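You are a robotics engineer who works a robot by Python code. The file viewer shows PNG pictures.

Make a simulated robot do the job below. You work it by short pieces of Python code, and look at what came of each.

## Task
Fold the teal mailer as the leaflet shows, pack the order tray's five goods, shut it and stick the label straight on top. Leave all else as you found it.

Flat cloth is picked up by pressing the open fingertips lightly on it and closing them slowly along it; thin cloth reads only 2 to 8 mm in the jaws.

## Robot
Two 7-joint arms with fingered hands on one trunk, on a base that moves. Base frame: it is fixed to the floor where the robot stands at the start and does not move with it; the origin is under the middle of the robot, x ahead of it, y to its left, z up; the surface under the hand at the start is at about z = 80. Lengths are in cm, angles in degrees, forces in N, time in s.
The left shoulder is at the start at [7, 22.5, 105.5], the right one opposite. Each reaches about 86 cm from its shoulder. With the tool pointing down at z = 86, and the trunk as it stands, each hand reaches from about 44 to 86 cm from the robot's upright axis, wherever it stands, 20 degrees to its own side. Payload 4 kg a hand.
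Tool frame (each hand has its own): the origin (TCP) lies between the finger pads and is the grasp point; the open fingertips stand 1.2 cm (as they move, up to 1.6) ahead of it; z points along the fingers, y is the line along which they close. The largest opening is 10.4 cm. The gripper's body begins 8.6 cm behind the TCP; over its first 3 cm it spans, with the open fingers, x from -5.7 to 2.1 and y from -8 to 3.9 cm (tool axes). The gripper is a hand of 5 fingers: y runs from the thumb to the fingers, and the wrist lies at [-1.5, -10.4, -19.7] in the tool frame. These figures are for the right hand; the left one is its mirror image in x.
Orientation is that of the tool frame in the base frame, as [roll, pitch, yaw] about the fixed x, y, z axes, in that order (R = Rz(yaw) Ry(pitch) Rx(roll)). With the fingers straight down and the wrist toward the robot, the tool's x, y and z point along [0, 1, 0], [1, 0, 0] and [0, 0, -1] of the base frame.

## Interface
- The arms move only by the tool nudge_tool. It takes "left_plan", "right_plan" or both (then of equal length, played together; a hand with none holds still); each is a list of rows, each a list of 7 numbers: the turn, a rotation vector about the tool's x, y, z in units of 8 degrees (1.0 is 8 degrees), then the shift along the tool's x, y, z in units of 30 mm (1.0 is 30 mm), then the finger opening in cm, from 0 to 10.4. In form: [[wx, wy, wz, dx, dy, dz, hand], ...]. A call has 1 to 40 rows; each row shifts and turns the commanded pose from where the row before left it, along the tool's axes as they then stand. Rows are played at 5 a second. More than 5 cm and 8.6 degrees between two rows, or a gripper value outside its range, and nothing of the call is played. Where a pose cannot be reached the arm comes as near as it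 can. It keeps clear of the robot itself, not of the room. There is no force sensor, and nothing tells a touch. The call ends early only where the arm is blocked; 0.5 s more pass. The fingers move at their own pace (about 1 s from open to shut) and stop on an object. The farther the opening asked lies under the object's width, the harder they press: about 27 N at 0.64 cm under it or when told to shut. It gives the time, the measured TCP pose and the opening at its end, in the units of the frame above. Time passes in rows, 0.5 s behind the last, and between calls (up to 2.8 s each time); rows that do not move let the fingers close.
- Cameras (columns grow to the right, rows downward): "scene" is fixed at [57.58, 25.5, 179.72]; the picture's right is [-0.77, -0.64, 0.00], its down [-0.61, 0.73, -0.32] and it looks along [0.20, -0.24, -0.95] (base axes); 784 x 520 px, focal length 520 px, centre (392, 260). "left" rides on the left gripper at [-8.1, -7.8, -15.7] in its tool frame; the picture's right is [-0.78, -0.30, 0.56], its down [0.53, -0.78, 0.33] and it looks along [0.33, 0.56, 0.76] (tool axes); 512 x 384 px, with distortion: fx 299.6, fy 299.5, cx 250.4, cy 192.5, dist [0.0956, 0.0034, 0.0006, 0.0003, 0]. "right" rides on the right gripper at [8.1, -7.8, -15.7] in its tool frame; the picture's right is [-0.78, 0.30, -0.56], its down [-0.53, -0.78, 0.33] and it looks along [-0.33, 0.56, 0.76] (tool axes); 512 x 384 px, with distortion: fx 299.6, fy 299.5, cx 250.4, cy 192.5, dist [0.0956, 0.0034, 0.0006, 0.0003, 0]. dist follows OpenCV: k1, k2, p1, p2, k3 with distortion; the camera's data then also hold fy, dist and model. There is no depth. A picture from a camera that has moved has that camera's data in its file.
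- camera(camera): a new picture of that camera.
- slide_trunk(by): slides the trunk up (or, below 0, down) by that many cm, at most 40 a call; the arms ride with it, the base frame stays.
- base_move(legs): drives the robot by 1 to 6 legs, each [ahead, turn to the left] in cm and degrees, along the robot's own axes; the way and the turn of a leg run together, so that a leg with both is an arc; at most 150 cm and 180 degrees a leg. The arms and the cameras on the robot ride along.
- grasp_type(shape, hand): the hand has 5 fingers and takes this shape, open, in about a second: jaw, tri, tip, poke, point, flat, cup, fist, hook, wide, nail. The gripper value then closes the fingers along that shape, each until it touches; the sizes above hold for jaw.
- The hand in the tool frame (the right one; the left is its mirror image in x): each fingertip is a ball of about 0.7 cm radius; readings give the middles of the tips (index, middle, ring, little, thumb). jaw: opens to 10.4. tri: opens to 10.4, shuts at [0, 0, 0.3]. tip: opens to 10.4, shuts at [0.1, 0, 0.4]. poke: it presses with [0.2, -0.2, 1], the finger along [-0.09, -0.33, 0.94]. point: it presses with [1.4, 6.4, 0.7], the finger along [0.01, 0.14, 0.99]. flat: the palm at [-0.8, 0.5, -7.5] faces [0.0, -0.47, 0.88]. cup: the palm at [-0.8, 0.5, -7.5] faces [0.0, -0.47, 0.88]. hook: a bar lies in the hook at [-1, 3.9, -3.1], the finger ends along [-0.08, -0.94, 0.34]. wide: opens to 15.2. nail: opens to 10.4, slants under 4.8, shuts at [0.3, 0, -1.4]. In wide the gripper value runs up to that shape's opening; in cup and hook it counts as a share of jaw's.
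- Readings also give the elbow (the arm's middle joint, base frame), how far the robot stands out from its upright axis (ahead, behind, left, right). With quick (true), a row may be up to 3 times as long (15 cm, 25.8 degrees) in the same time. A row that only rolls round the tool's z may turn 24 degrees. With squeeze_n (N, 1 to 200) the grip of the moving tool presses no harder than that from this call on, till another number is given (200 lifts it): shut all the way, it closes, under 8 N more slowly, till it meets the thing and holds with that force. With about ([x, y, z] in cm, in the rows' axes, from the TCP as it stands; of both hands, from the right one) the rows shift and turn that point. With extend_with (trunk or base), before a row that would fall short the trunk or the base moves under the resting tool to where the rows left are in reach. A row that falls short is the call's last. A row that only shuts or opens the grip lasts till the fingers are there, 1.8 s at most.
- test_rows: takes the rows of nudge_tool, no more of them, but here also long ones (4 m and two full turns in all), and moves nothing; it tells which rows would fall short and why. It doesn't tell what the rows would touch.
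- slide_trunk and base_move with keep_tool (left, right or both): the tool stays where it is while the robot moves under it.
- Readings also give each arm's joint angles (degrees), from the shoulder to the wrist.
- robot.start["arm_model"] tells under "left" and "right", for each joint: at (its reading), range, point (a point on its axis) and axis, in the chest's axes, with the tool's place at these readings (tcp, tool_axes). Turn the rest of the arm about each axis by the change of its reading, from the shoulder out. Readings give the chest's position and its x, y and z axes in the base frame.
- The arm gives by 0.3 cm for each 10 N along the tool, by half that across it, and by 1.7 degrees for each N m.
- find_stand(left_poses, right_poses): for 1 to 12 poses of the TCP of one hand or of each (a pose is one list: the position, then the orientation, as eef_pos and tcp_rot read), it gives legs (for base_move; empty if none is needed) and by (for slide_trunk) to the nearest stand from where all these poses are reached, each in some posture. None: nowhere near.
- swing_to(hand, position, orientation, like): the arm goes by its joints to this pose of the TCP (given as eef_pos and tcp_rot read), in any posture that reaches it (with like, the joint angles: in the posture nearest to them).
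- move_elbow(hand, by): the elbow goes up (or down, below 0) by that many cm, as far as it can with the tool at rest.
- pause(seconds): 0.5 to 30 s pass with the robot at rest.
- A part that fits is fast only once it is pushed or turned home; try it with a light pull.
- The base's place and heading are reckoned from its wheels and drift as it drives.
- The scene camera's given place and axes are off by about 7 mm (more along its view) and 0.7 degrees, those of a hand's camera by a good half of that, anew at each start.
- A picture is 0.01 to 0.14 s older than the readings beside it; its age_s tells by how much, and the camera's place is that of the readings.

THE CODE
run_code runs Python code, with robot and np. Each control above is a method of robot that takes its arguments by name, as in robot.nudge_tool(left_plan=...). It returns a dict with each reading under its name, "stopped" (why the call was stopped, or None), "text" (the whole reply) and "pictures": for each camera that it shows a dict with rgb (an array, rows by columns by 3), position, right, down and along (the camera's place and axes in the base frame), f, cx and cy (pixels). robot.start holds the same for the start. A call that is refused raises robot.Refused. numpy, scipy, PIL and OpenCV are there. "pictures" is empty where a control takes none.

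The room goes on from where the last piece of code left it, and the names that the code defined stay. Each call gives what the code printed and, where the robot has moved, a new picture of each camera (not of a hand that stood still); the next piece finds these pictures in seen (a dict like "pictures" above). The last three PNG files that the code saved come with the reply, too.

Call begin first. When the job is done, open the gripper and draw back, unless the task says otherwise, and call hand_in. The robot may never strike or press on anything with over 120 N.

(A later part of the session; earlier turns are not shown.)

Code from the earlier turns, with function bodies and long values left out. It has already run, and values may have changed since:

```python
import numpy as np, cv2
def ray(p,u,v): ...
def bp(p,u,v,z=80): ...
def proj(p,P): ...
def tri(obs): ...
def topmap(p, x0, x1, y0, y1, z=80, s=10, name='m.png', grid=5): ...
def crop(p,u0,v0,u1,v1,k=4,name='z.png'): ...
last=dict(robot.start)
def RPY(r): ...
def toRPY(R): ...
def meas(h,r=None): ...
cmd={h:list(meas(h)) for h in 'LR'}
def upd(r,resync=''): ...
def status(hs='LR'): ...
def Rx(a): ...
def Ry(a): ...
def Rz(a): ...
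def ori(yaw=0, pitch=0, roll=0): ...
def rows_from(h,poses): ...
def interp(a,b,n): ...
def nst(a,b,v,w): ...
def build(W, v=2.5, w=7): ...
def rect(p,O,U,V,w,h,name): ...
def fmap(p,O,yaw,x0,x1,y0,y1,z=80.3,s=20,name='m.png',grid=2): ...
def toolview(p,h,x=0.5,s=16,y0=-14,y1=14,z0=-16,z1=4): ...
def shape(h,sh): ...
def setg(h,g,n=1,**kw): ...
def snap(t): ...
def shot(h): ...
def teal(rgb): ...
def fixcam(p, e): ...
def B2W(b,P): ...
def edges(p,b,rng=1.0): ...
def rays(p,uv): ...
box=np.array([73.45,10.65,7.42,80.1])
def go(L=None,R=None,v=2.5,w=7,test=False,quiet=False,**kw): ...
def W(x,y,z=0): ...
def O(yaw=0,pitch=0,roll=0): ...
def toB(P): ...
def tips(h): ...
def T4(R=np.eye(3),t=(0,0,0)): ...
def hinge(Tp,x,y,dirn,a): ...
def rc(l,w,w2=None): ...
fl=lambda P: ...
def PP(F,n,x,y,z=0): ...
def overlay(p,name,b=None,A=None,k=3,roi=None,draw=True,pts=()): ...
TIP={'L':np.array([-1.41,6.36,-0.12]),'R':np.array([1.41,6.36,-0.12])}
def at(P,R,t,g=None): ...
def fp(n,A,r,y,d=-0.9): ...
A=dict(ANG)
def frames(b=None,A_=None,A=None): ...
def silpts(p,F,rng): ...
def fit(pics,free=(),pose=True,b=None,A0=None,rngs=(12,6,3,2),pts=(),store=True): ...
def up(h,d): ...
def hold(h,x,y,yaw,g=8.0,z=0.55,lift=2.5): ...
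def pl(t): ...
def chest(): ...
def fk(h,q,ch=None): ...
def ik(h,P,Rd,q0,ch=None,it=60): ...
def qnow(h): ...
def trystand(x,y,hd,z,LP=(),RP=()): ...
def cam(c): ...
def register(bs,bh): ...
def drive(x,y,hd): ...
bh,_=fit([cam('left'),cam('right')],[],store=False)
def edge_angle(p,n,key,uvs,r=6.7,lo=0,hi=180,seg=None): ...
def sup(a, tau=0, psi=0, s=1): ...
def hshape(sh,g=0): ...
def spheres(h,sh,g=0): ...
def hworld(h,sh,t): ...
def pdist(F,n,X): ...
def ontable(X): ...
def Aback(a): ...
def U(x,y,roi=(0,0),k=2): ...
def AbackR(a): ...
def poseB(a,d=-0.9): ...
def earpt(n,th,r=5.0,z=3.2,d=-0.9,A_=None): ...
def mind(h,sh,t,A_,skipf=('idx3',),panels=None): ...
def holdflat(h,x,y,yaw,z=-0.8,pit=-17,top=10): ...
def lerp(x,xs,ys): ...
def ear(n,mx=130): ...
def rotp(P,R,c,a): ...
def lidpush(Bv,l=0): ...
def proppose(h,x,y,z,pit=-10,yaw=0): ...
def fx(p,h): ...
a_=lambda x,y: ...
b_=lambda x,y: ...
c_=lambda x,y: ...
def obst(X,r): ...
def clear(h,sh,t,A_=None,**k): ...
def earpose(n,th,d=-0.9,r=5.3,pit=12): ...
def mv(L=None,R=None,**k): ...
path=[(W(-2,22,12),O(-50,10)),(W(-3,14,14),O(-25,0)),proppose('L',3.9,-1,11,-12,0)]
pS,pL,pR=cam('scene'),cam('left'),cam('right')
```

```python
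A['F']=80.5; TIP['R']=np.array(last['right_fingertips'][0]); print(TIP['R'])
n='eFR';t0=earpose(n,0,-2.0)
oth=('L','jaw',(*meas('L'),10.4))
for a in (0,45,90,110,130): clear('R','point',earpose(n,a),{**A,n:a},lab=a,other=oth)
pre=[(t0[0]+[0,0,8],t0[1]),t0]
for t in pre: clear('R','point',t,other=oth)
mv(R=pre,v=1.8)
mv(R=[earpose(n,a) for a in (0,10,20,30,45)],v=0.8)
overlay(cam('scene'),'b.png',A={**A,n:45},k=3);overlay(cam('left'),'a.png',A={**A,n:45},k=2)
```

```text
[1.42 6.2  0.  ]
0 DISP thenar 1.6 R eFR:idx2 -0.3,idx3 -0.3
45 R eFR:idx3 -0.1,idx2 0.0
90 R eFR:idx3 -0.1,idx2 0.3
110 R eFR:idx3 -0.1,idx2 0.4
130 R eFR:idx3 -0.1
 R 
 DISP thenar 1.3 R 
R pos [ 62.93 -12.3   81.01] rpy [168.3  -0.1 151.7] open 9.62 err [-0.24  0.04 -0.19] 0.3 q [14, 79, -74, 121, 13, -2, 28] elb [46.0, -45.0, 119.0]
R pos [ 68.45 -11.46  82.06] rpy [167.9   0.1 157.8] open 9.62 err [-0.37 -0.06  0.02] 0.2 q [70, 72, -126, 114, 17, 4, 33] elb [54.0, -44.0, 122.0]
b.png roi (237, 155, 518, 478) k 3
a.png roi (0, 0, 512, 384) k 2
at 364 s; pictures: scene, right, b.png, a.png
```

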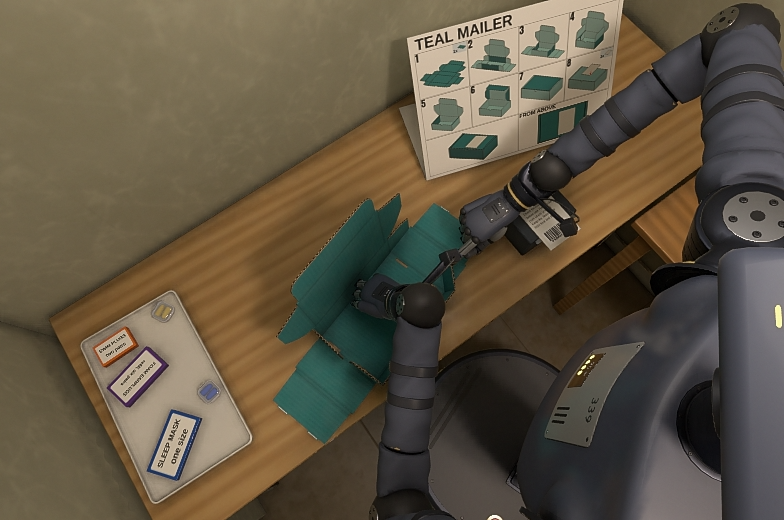

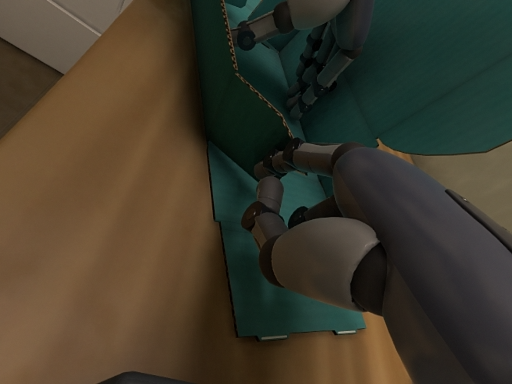

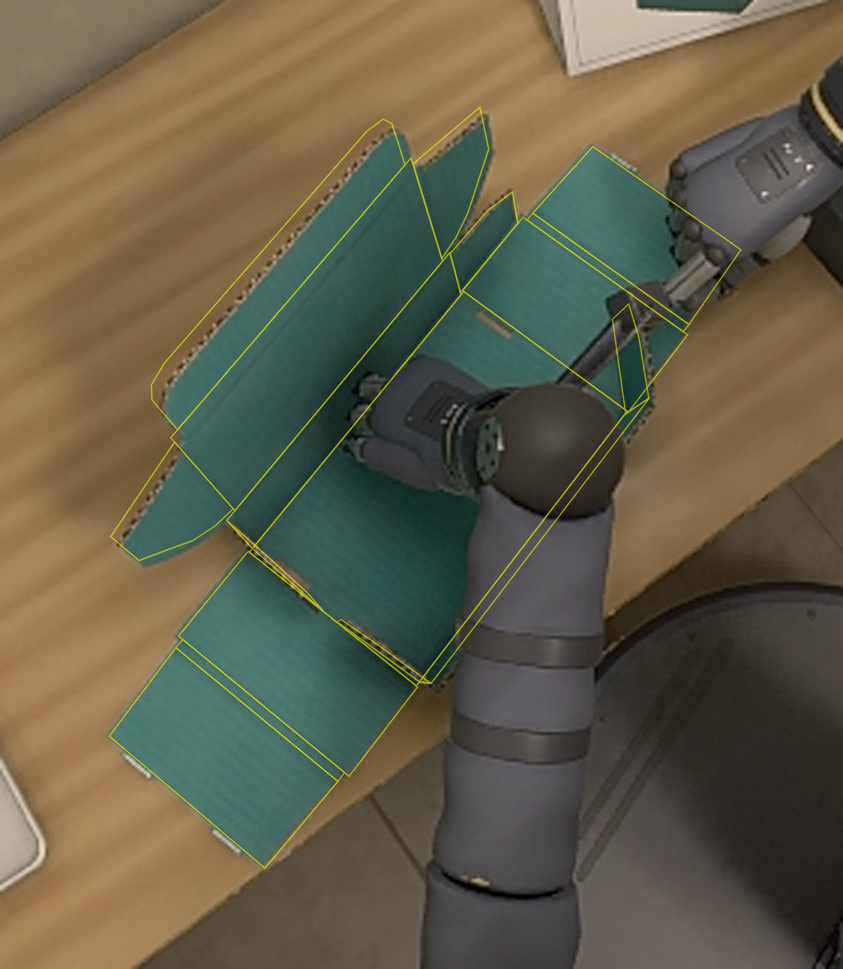

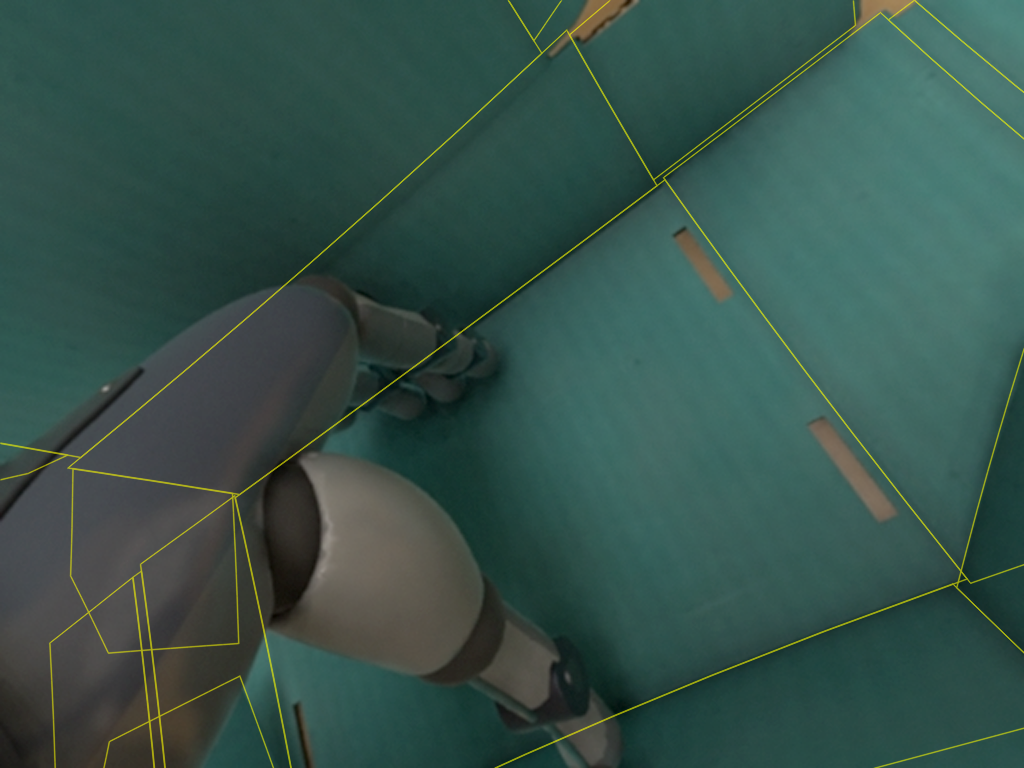

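```python
mv(R=[earpose(n,a) for a in (55,65,75,85,95,105,115,123,130)],v=0.9)
overlay(cam('left'),'c.png',A={**A,n:130},k=1)
go(R=[earpose(n,a) for a in (120,105,90,75,62)],v=1.2,quiet=True)
mv(R=(cmd['R'][0]+Rz(box[2])@[2,-3,4],),v=1.5)
A[n]=87
go(L=(cmd['L'][0]+Rz(box[2])@[0.3,0,0],O(0,-15)),v=0.5,w=2)
fit([cam('scene'),cam('right')],['B','F'],rngs=(4,2))
overlay(cam('right'),'b.png',A=A,k=2);overlay(cam('left'),'a.png',A=A,k=2)
```

```text
R pos [72.04 -4.1  82.46] rpy [167.9   0.  178.3] open 0.01 err [-0.32  0.1   0.17] 0.4 q [88, 48, -142, 104, 14, 16, 43] elb [66.0, -36.0, 124.0]
c.png roi (0, 0, 512, 384) k 1
R pos [ 72.37 -13.41  86.5 ] rpy [168.1   0.  162.4] open 9.59 err [-0.12 -0.15  0.27] 0.2 q [98, 69, -148, 112, -2, 14, 58] elb [56.0, -43.0, 127.0]
L pos [73.56  8.08 82.7 ] rpy [-167.3    0.2   92.2] open 9.8 err [0.32 0.02 0.85] 2.4 q [22, 6, -56, 102, 2, -94, 54] elb [50.0, 34.0, 96.0]
box [73.67 10.19  1.87 80.25] {'B': np.float64(80.4), 'F': np.float64(77.9)} rms 0.48 {'F': 2, 'B': 2, 'tuck': 16, 'eFL': 1, 'eFR': 1, 'eBL': 5, 'eBR': 5, 'wL': 16, 'wR': 15, 'oL': 10, 'iL': 15, 'oR': 9, 'iR': 24}
b.png roi (0, 0, 512, 384) k 2
a.png roi (0, 0, 512, 384) k 2
at 373 s; pictures: scene, right, left, c.png, b.png, a.png
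```

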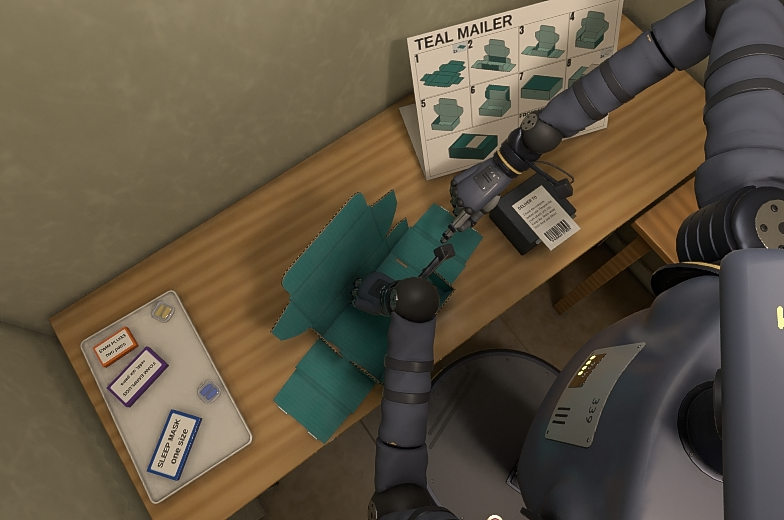

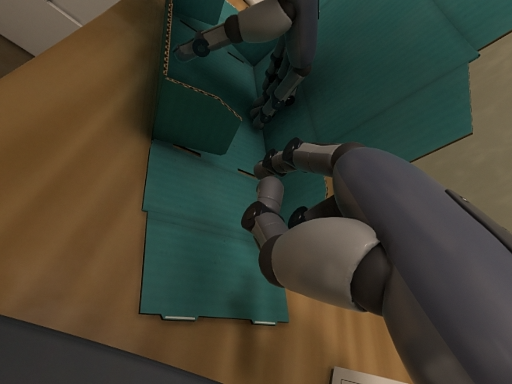

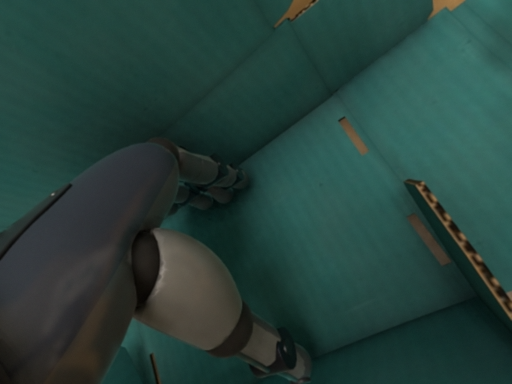

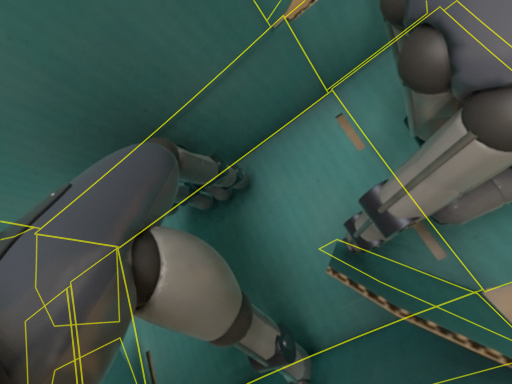

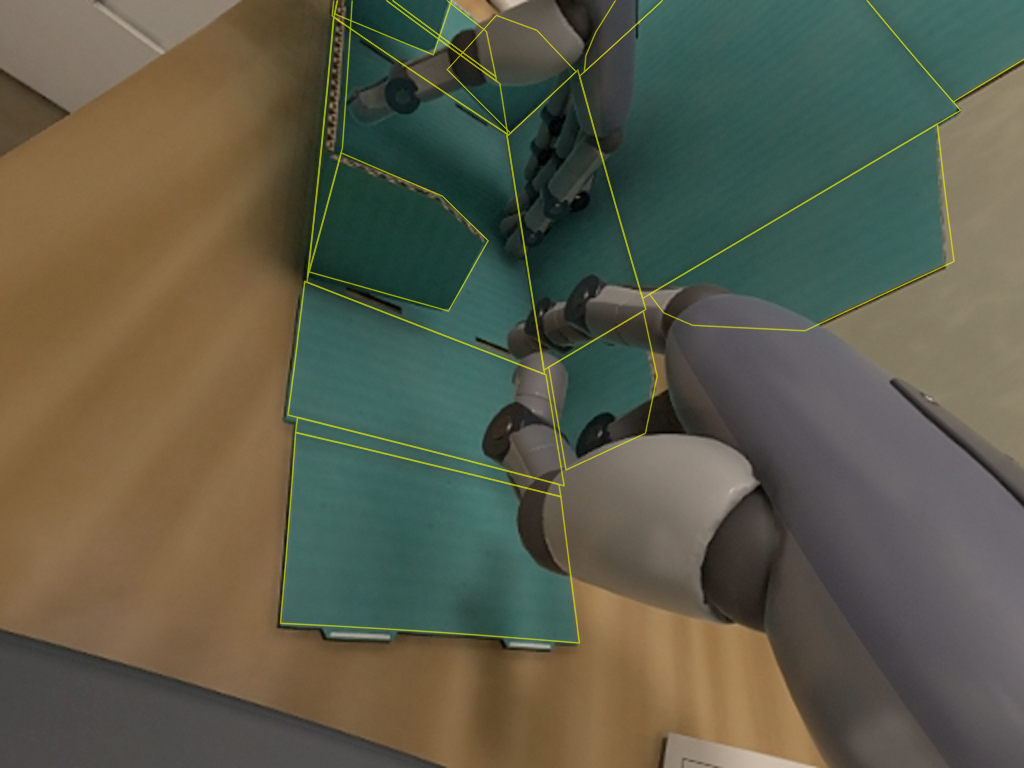

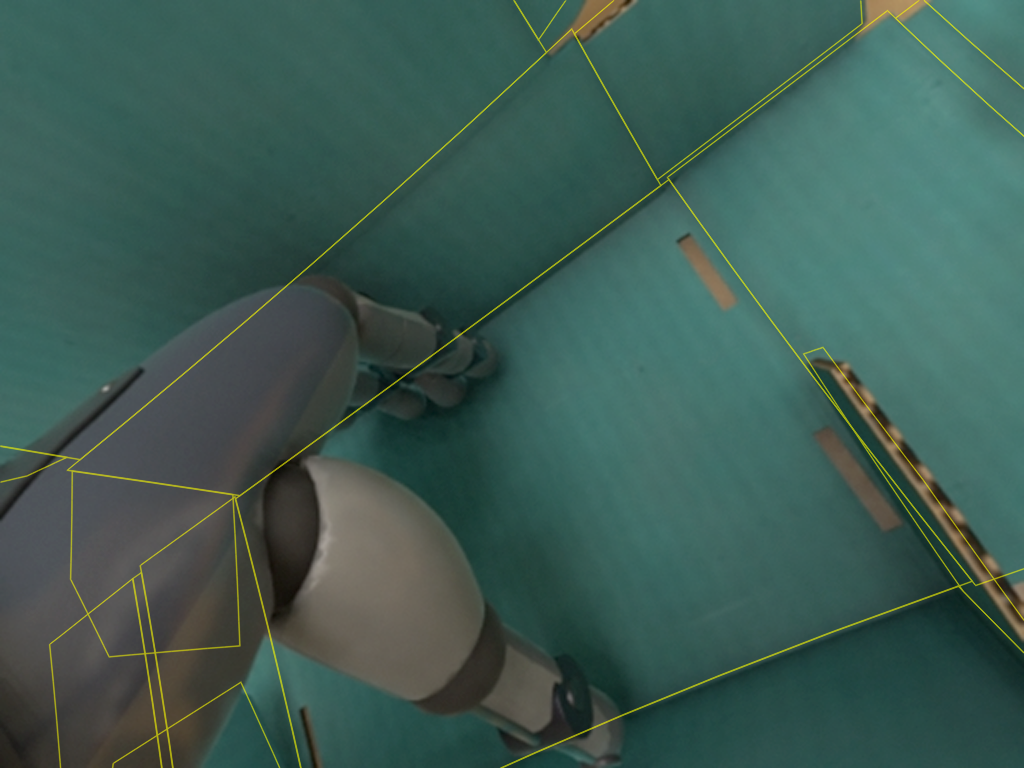

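```python
n='eBR';t0=earpose(n,0,-2.0,5.6)
oth=('L','jaw',(*meas('L'),10.4))
pre=[at(W(4,-19.5,5),O(62,10),TIP['R']),at(W(9.2,-19.0,3.5),O(60,10),TIP['R']),t0]
for t in pre: clear('R','point',t,other=oth,lab='pre')
for a in (0,45,90,110,130): clear('R','point',earpose(n,a),{**A,n:a},lab=a,other=oth)
q=qnow('R')
for t in pre+[earpose(n,45)]:
    q,e,p_=ik('R',t[0],t[1],q); X=np.linspace(p_[3],p_[5],12); print(e,np.round(p_[3]),obst(X,np.full(12,5.))[1].min())
```

```text
pre R 
pre R 
pre R 
0 R eBR:idx2 -0.7,idx3 -0.4
45 R eBR:idx3 -0.1,idx2 -0.1
90 R eBR:idx3 -0.1,idx2 0.3
110 R eBR:idx3 -0.1,idx2 0.4
130 R eBR:idx3 -0.1
0.0027054664592886337 [ 57. -42. 125.] 10.678775752585324
0.012581448775294475 [ 61. -40. 124.] 6.99504784256407
0.006160107957544769 [ 64. -37. 122.] 3.5538546535840982
0.003078042413001258 [ 62. -39. 123.] 7.080202517496732
at 373 s; pictures: none, as the robot has not moved
```

```python
mv(R=pre,v=1.3)
mv(R=[earpose(n,a) for a in (0,10,20,30,45)],v=0.8)
overlay(cam('scene'),'b.png',A={**A,n:45},k=3);overlay(cam('left'),'a.png',A={**A,n:45},k=2)
```

```text
R pos [ 83.06 -12.37  81.06] rpy [168.    0.2 163.7] open 9.59 err [-0.07 -0.1  -0.13] 0.3 q [78, 54, -128, 83, -1, 26, 62] elb [63.0, -38.0, 121.0]
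R pos [ 78.26 -11.2   82.05] rpy [167.9   0.3 167.7] open 9.59 err [-0.23  0.03  0.01] 0.4 q [81, 58, -131, 94, -5, 23, 62] elb [61.0, -39.0, 123.0]
b.png roi (235, 153, 517, 478) k 3
a.png roi (0, 0, 512, 384) k 2
at 379 s; pictures: scene, right, b.png, a.png
```

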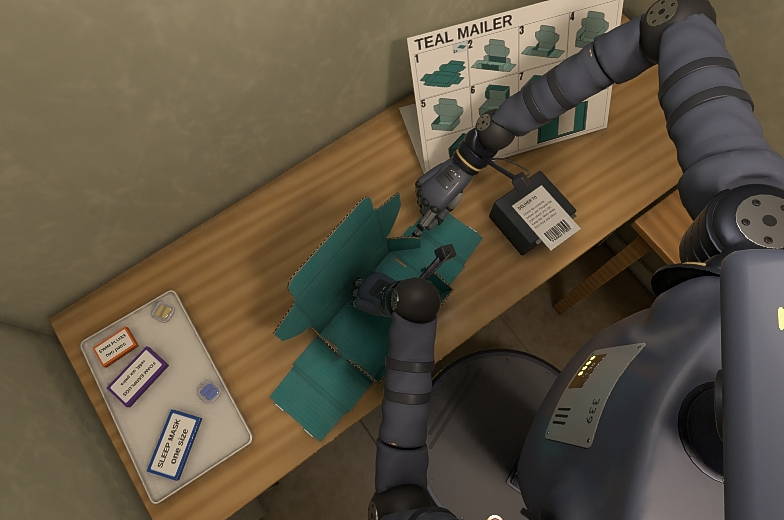

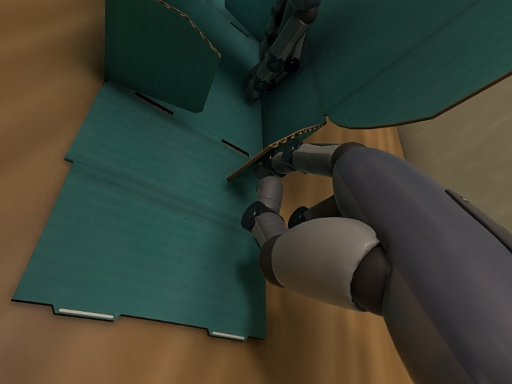

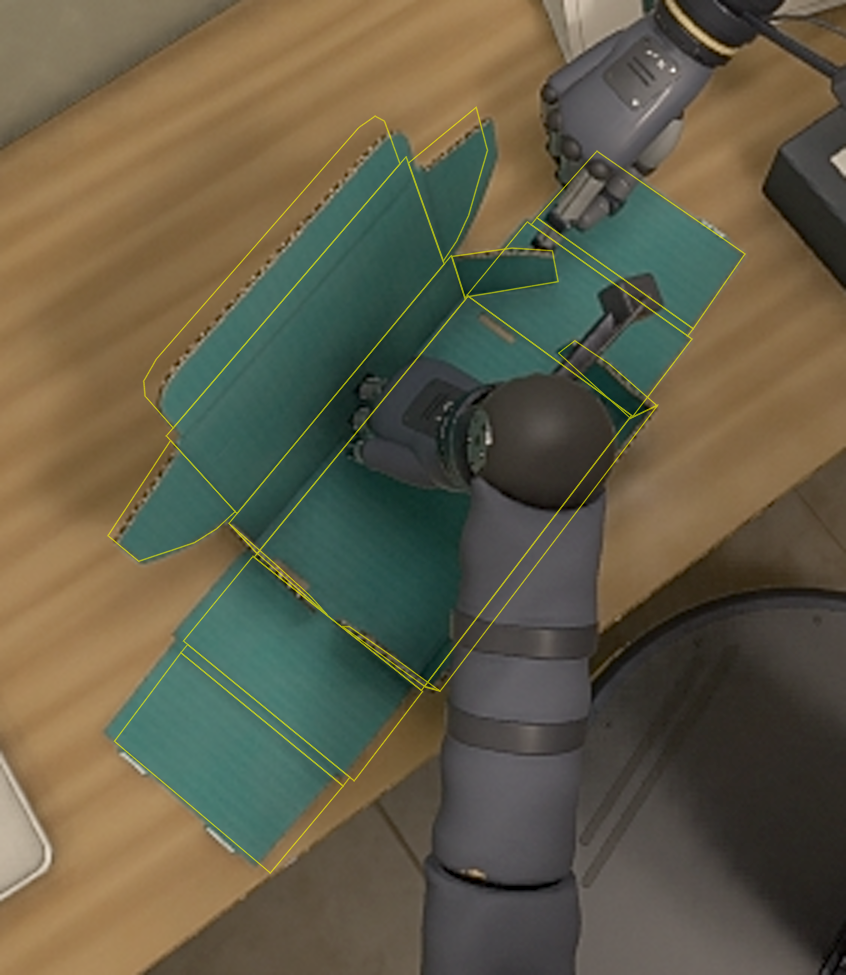

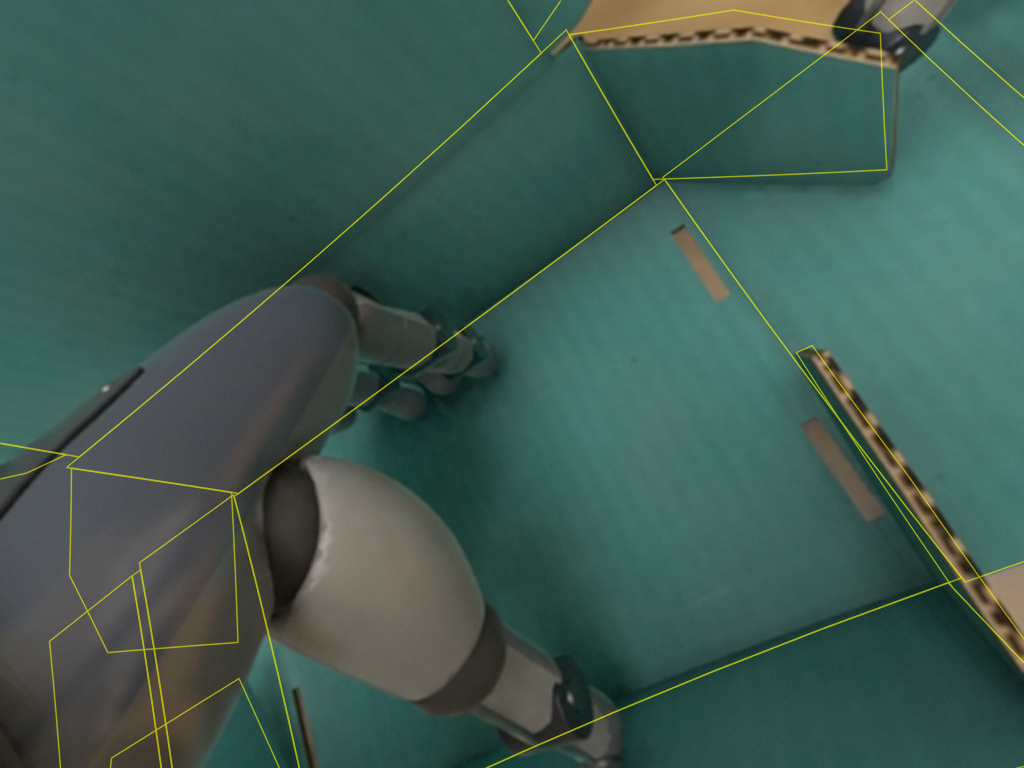

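```python
fit([cam('scene')],['B'],A0={n:45},rngs=(5,3,2))
mv(R=[earpose(n,a) for a in (55,65,75,85,95,105,115,123,130)],v=0.9)
go(R=[earpose(n,a) for a in (120,105,90,75,62)],v=1.2,quiet=True)
mv(R=[(cmd['R'][0]+Rz(box[2])@[-1,-3,1],),at(W(-2,-18,11),O(66,8),TIP['R'])],v=1.5)
A[n]=87
fit([cam('scene'),cam('right')],['B','F'],rngs=(4,2))
overlay(cam('right'),'b.png',A=A,k=2);overlay(cam('left'),'a.png',A=A,k=2)
```

```text
box [74.13 10.26  0.97 80.25] {'B': np.float64(84.9)} rms 0.46 {'F': 2, 'B': 2, 'tuck': 15, 'eFL': 2, 'eBL': 3, 'eBR': 2, 'wL': 16, 'wR': 15, 'oL': 10, 'iL': 15, 'oR': 5, 'iR': 10}
R pos [75.88 -4.18 81.9 ] rpy [167.9   0.2 162.5] open 9.59 err [-0.41 -0.04 -0.07] 0.3 q [76, 54, -127, 104, -1, 4, 62] elb [63.0, -38.0, 120.0]
R pos [ 71.06 -14.01  90.58] rpy [171.9   0.2 156.9] open 0.0 err [-0.28 -0.04  0.19] 0.2 q [107, 79, -148, 122, -67, 14, 126] elb [51.0, -45.0, 127.0]
box [74.1  10.25  0.87 80.25] {'B': np.float64(82.8), 'F': np.float64(77.6)} rms 0.55 {'F': 2, 'B': 3, 'tuck': 9, 'eBL': 5, 'wL': 16, 'wR': 15, 'oL': 10, 'iL': 15, 'oR': 8, 'iR': 27, 'floor': 2}
b.png roi (0, 0, 512, 384) k 2
a.png roi (0, 0, 512, 384) k 2
at 388 s; pictures: scene, right, b.png, a.png
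```

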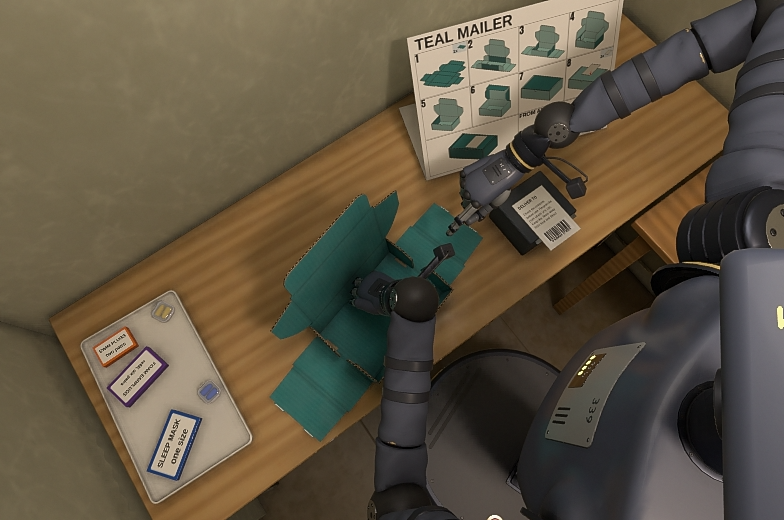

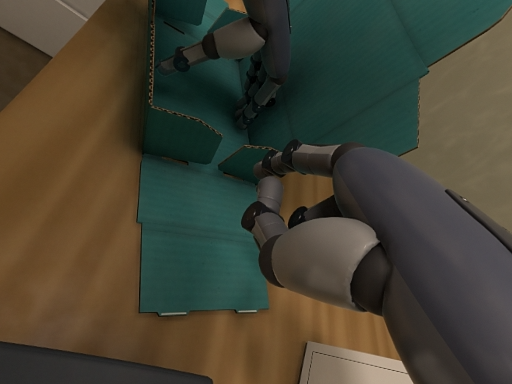

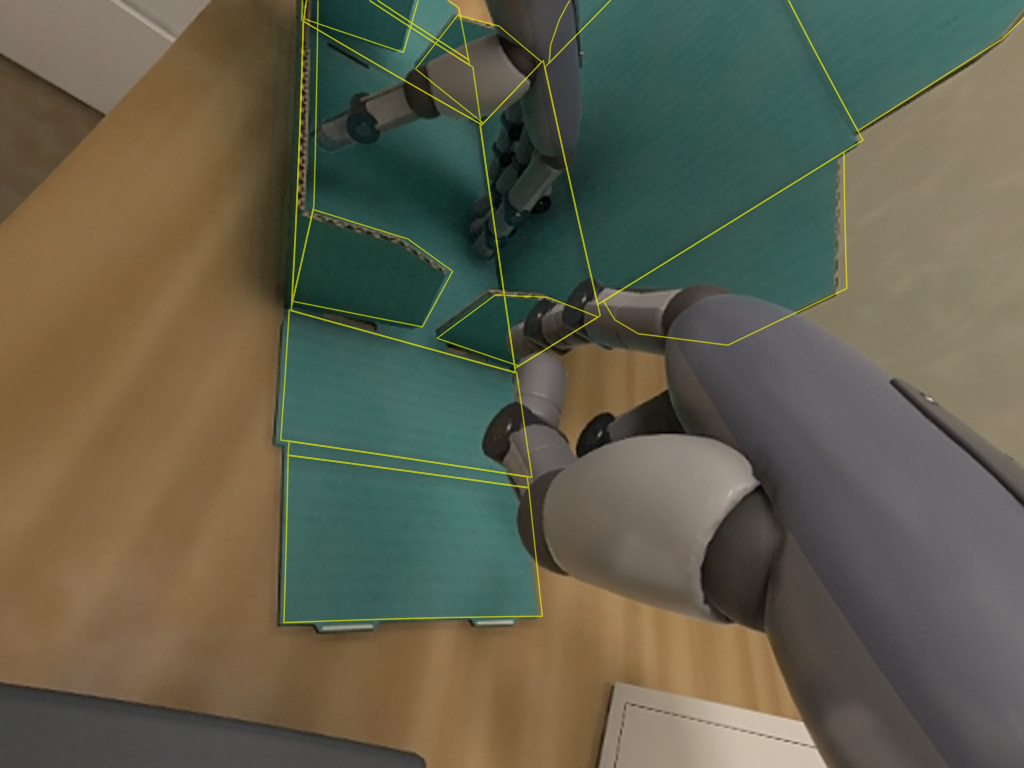

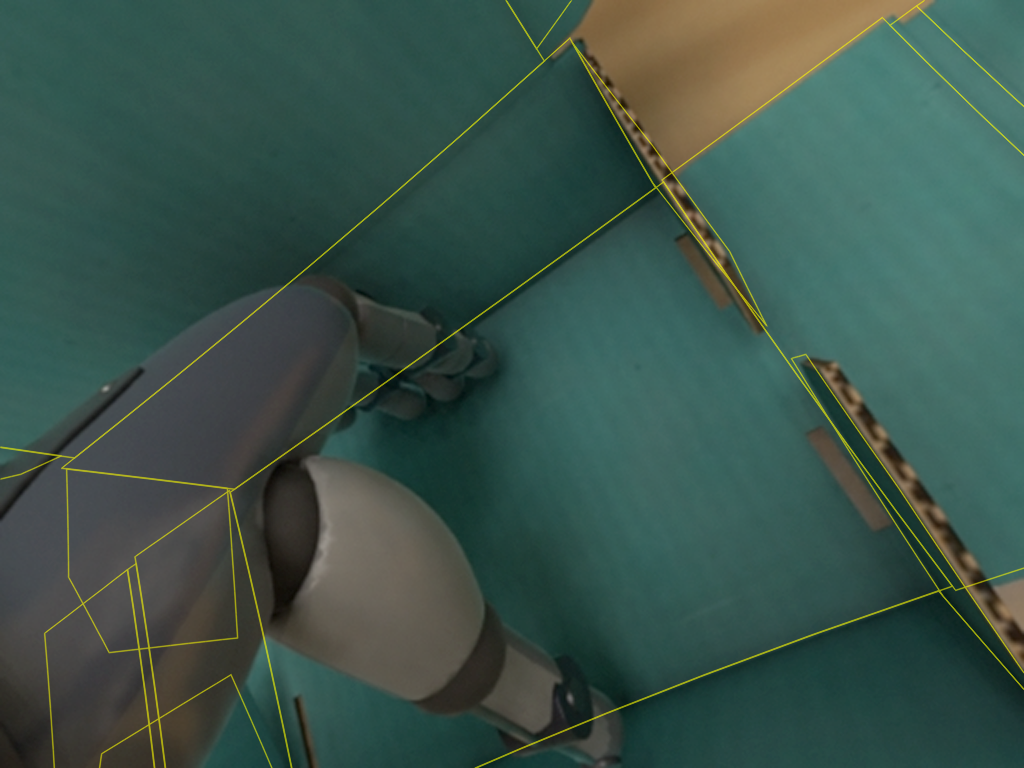

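```python
ER=bp(cam('scene'),452,351,80);EL=bp(cam('scene'),200,511,80)
pS=cam('scene'); topmap(pS,45,115,-40,65,z=80,s=11,name='m.png')
go(L=up('L',1.15),v=0.5)
def carry(h,bt,n=1,v=0.8,w=2):
    R=Rz(bt[2]-box[2]); P=R@(cmd[h][0]-[box[0],box[1],0])+[bt[0],bt[1],0]
    return mv(**{h:(P,R@cmd[h][1])},v=v,w=w)
carry('L',[68,13,-13.8])
pS=cam('scene')
fit([pS],['B'],b=[68,13,-12,80.25],rngs=(16,10,5,3,2)); overlay(pS,'b.png',A=A,k=3)
```

```text
L pos [73.39  8.09 83.16] rpy [-165.4    0.1   91.9] open 9.89 err [0.15 0.03 0.16] 0.4 q [22, 6, -56, 102, 4, -96, 54] elb [51.0, 33.0, 96.0]
L pos [66.84 11.08 82.9 ] rpy [-165.2    0.    77.3] open 9.51 err [ 0.23 -0.02 -0.1 ] 0.3 q [17, 16, -59, 116, 8, -94, 45] elb [47.0, 39.0, 97.0]
box [69.09 11.8  -8.3  80.25] {'B': np.float64(89.4)} rms 0.40 {'F': 4, 'B': 4, 'tuck': 13, 'eFL': 5, 'eFR': 1, 'eBL': 6, 'wL': 15, 'wR': 13, 'oL': 6, 'iL': 14, 'oR': 7, 'iR': 15}
b.png roi (237, 188, 545, 489) k 3
at 392 s; pictures: scene, left, m.png, b.png
```

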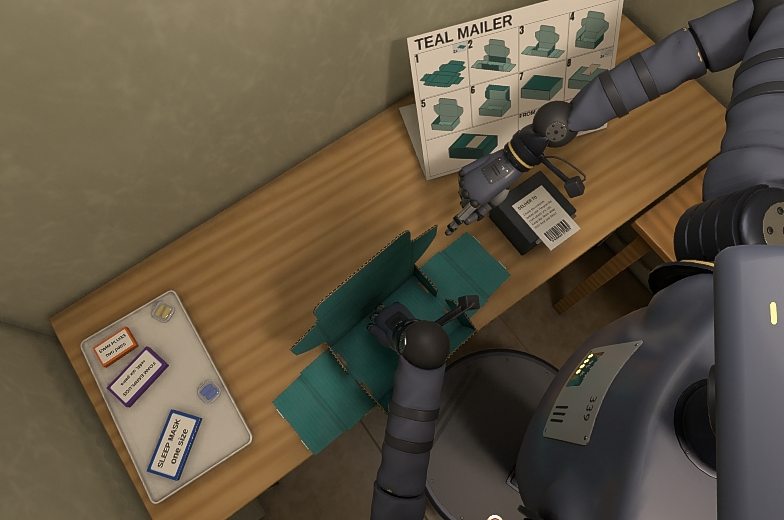

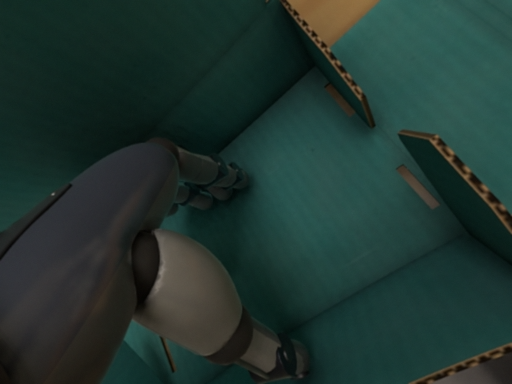

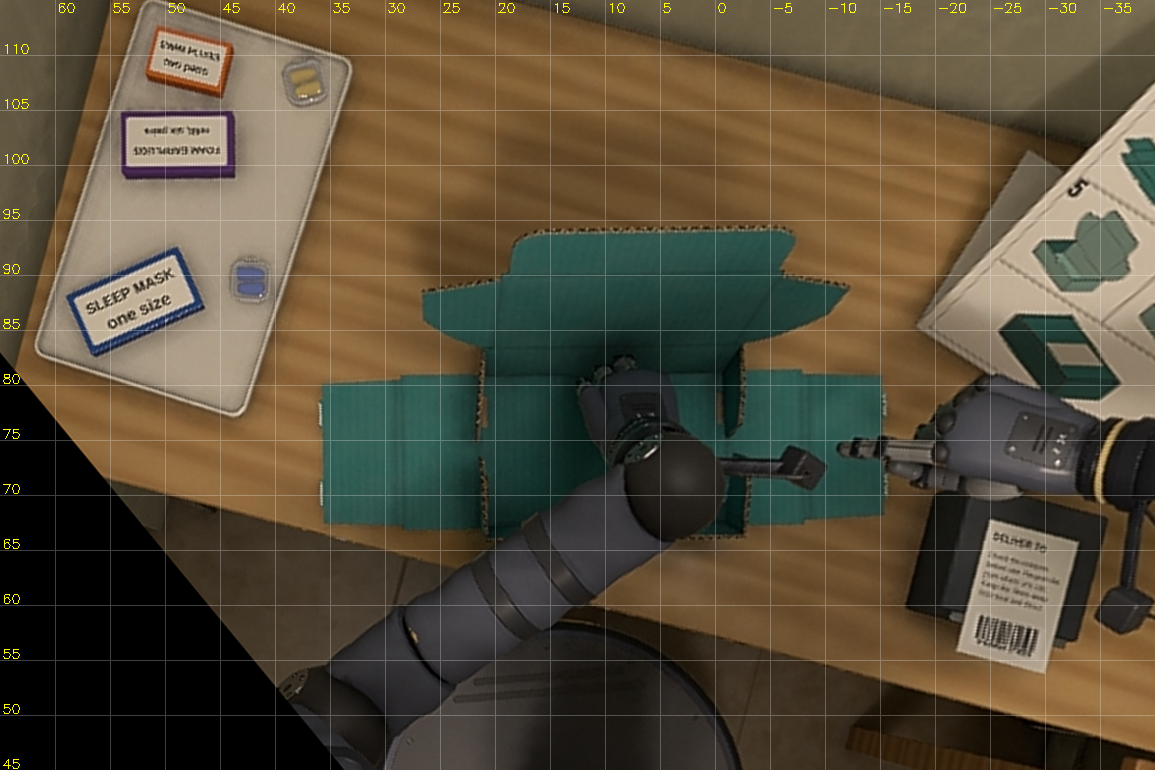

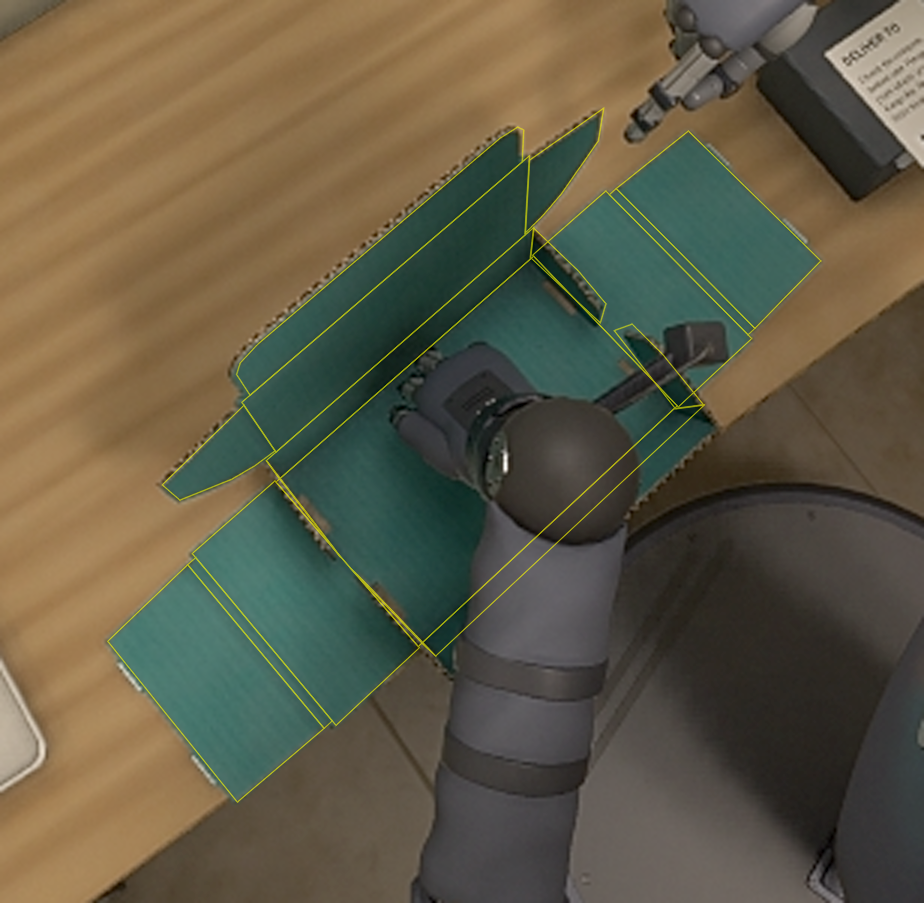

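```python
go(L=(cmd['L'][0]+Rz(box[2])@[0.8,0,0.3],None,6),v=1); setg('L',6)
mv(L=[up('L',8),(W(2,20,14),O(-50,5))],v=2)
pS,pL,pR=cam('scene'),cam('left'),cam('right')
fit([pS,pL,pR],['B','F'],A0={'F':70},rngs=(8,5,3,2)); overlay(pS,'b.png',A=A,k=3);overlay(pL,'a.png',A=A,k=2)
```

```text
L pos [67.39 11.03 83.08] rpy [-164.8    0.1   77.3] open 6.86 err [-0.01  0.04 -0.22] 0.3 q [17, 16, -58, 115, 8, -94, 45] elb [48.0, 39.0, 96.0]
L pos [73.98 31.31 94.36] rpy [175.2   0.1  31.8] open 5.91 err [0.03 0.01 0.11] 0.2 q [19, 58, -31, 119, 77, -59, -26] elb [43.0, 59.0, 110.0]
box [69.13 11.89 -9.   80.25] {'B': np.float64(87.5), 'F': np.float64(77.1)} rms 0.46 {'F': 23, 'B': 13, 'tuck': 13, 'eFL': 5, 'eBL': 11, 'wL': 15, 'wR': 24, 'oL': 19, 'iL': 17, 'oR': 18, 'iR': 32, 'eFR': 1, 'eBR': 5}
b.png roi (236, 186, 545, 489) k 3
a.png roi (0, 0, 512, 384) k 2
at 399 s; pictures: scene, left, b.png, a.png
```

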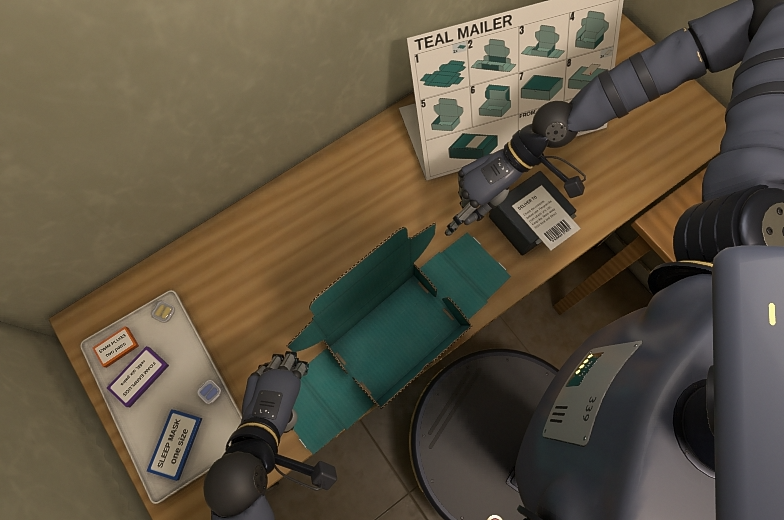

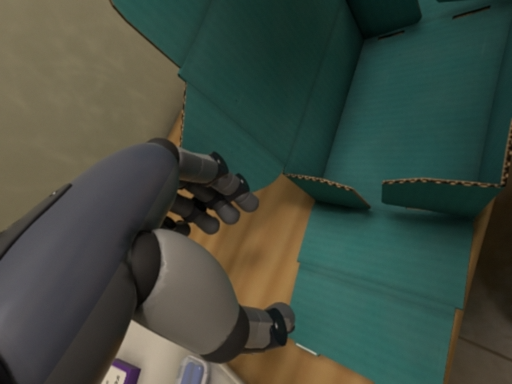

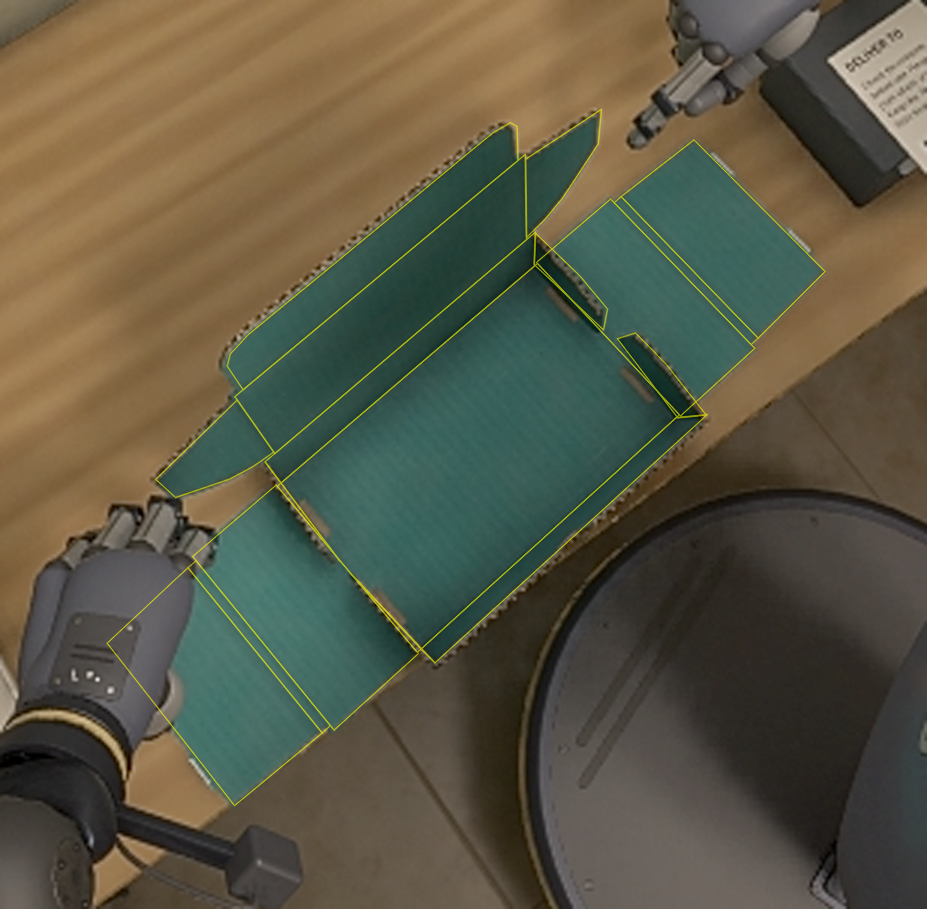

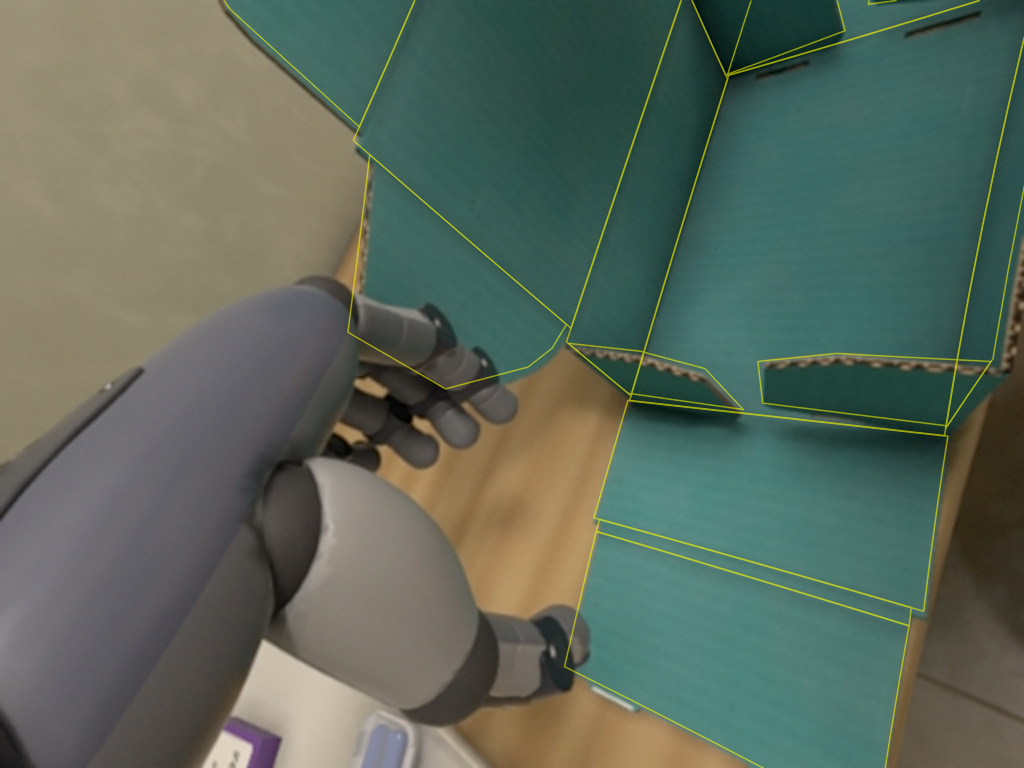

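```python
mv(R=at(W(-1,-15,17),O(55,8),TIP['R']),L=(W(0,20,15),O(-50,5)))
drive(23,7.5,-2)
mv(L=(W(-3,19,15),O(-55,3)),R=at(W(-1,-17,14),O(70,8),TIP['R']))
pS,pL,pR=cam('scene'),cam('left'),cam('right')
A['F']=76
bs,_=fit([pS],[],store=False,rngs=(4,2)); bh,_=fit([pL,pR],[],store=False,rngs=(8,4,2))
bl,_=fit([pL],[],store=False,rngs=(8,4,2)); br,_=fit([pR],[],store=False,rngs=(8,4,2))
overlay(pL,'a.png',bh,A,k=2);overlay(pR,'b.png',bh,A,k=2)
```

```text
right hand would fall short: row 4, 5 (row 4: joint 4, 7 at its end (1 is at the shoulder); short by 1.4 cm and 2.0 degrees; the last pose is in reach with the trunk moved by 10.0 cm; with extend_with the robot looks for a place from which the rows are in reach)
left fingertips at the last pose, as now bent (base frame): [[73.8, 28.3, 95.1], [75.2, 29.2, 95.1], [76.6, 30.0, 95.5], [78.0, 30.8, 96.7], [70.4, 35.0, 94.6]]
right fingertips at the last pose, as now bent (base frame): [[65.7, -2.7, 97.3], [61.9, -9.9, 102.1], [62.9, -11.2, 102.5], [63.7, -12.1, 102.8], [63.0, -5.1, 99.5]]

Traceback (most recent call last):
  File "code81", line 2, in <module>
    mv(R=at(W(-1,-15,17),O(55,8),TIP['R']),L=(W(0,20,15),O(-50,5)))
    ~~^^^^^^^^^^^^^^^^^^^^^^^^^^^^^^^^^^^^^^^^^^^^^^^^^^^^^^^^^^^^^
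  File "code72", line 6, in mv
    if not ok: print(f.getvalue()); raise RuntimeError('not in reach')
                                    ^^^^^^^^^^^^^^^^^^^^^^^^^^^^^^^^^^
RuntimeError: not in reach
at 399 s; pictures: scene
```

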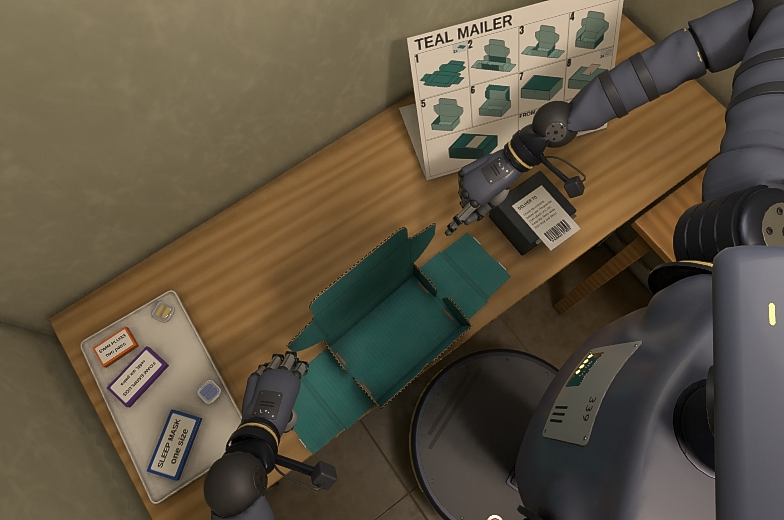

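```python
drive(23,7.55,-1)
upd(robot.move_elbow(hand='right',by=-14)); status('R')
mv(L=(W(-3,19,15),O(-55,3)),R=at(W(-1,-17,14),O(70,8),TIP['R']))
pS,pL,pR=cam('scene'),cam('left'),cam('right')
A['F']=76
bs,_=fit([pS],[],store=False,rngs=(4,2)); bh,_=fit([pL,pR],[],store=False,rngs=(8,4,2))
bl,_=fit([pL],[],store=False,rngs=(8,4,2)); br,_=fit([pR],[],store=False,rngs=(8,4,2))
overlay(pL,'a.png',bh,A,k=2);overlay(pR,'b.png',bh,A,k=2)
```

```text
[[0, 0.017385733816524862], [-9.37592662087327, 0], [0, -6.017385733816525]]
[22.82, 7.18, -1.5] [23.07, 7.51, 126.53]
L pos [66.9  26.15 94.37] rpy [175.2   0.1  25.7] open 5.91 err [0. 0. 0.] 0.0 q [20, 58, -31, 119, 77, -59, -26] elb [39.0, 57.0, 110.0]
R pos [ 59.41 -18.65  90.32] rpy [172.2   0.  151. ] open 0.0 err [0. 0. 0.] 0.0 q [107, 79, -148, 122, -66, 14, 126] elb [36.0, -47.0, 127.0]
R pos [ 59.41 -18.65  90.35] rpy [172.2   0.  151. ] open 0.0 err [0.   0.   0.03] 0.0 q [-6, 76, -22, 122, -88, 36, 137] elb [29.0, -47.0, 117.0]
L pos [69.19 31.21 95.15] rpy [176.8   0.   26.3] open 5.91 err [ 0.05  0.09 -0.1 ] 0.4 q [21, 62, -28, 112, 85, -61, -34] elb [39.0, 58.0, 112.0]
R pos [ 63.64 -10.66  93.51] rpy [172.2   0.1 150.9] open 0.0 err [-0.11  0.14  0.12] 0.2 q [14, 58, -31, 124, -108, 54, 158] elb [35.0, -43.0, 109.0]
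box [69.19 11.85 -8.93 80.25] {} rms 0.44 {'F': 20, 'B': 4, 'tuck': 14, 'eFL': 4, 'eBL': 6, 'wL': 15, 'wR': 13, 'oL': 10, 'iL': 5, 'oR': 8, 'iR': 17}
box [69.06 12.   -9.29 80.25] {} rms 0.48 {'floor': 18, 'F': 57, 'B': 4, 'eFL': 3, 'eFR': 4, 'eBL': 6, 'eBR': 5, 'wR': 10, 'oL': 10, 'iL': 18, 'oR': 11, 'iR': 18, 'tuck': 3, 'wL': 2}
box [69.14 12.15 -9.06 80.25] {} rms 0.29 {'floor': 18, 'F': 39, 'B': 2, 'eFL': 3, 'eFR': 2, 'eBL': 2, 'eBR': 4, 'wR': 2, 'oL': 10, 'iL': 13, 'oR': 2, 'iR': 2}
box [68.84 11.89 -8.9  80.25] {} rms 0.43 {'F': 21, 'B': 3, 'tuck': 3, 'eFR': 5, 'eBL': 4, 'eBR': 2, 'wL': 4, 'wR': 9, 'iL': 6, 'oR': 9, 'iR': 17}
a.png roi (0, 0, 512, 384) k 2
b.png roi (0, 0, 512, 384) k 2
at 406 s; pictures: scene, right, left, a.png, b.png
```

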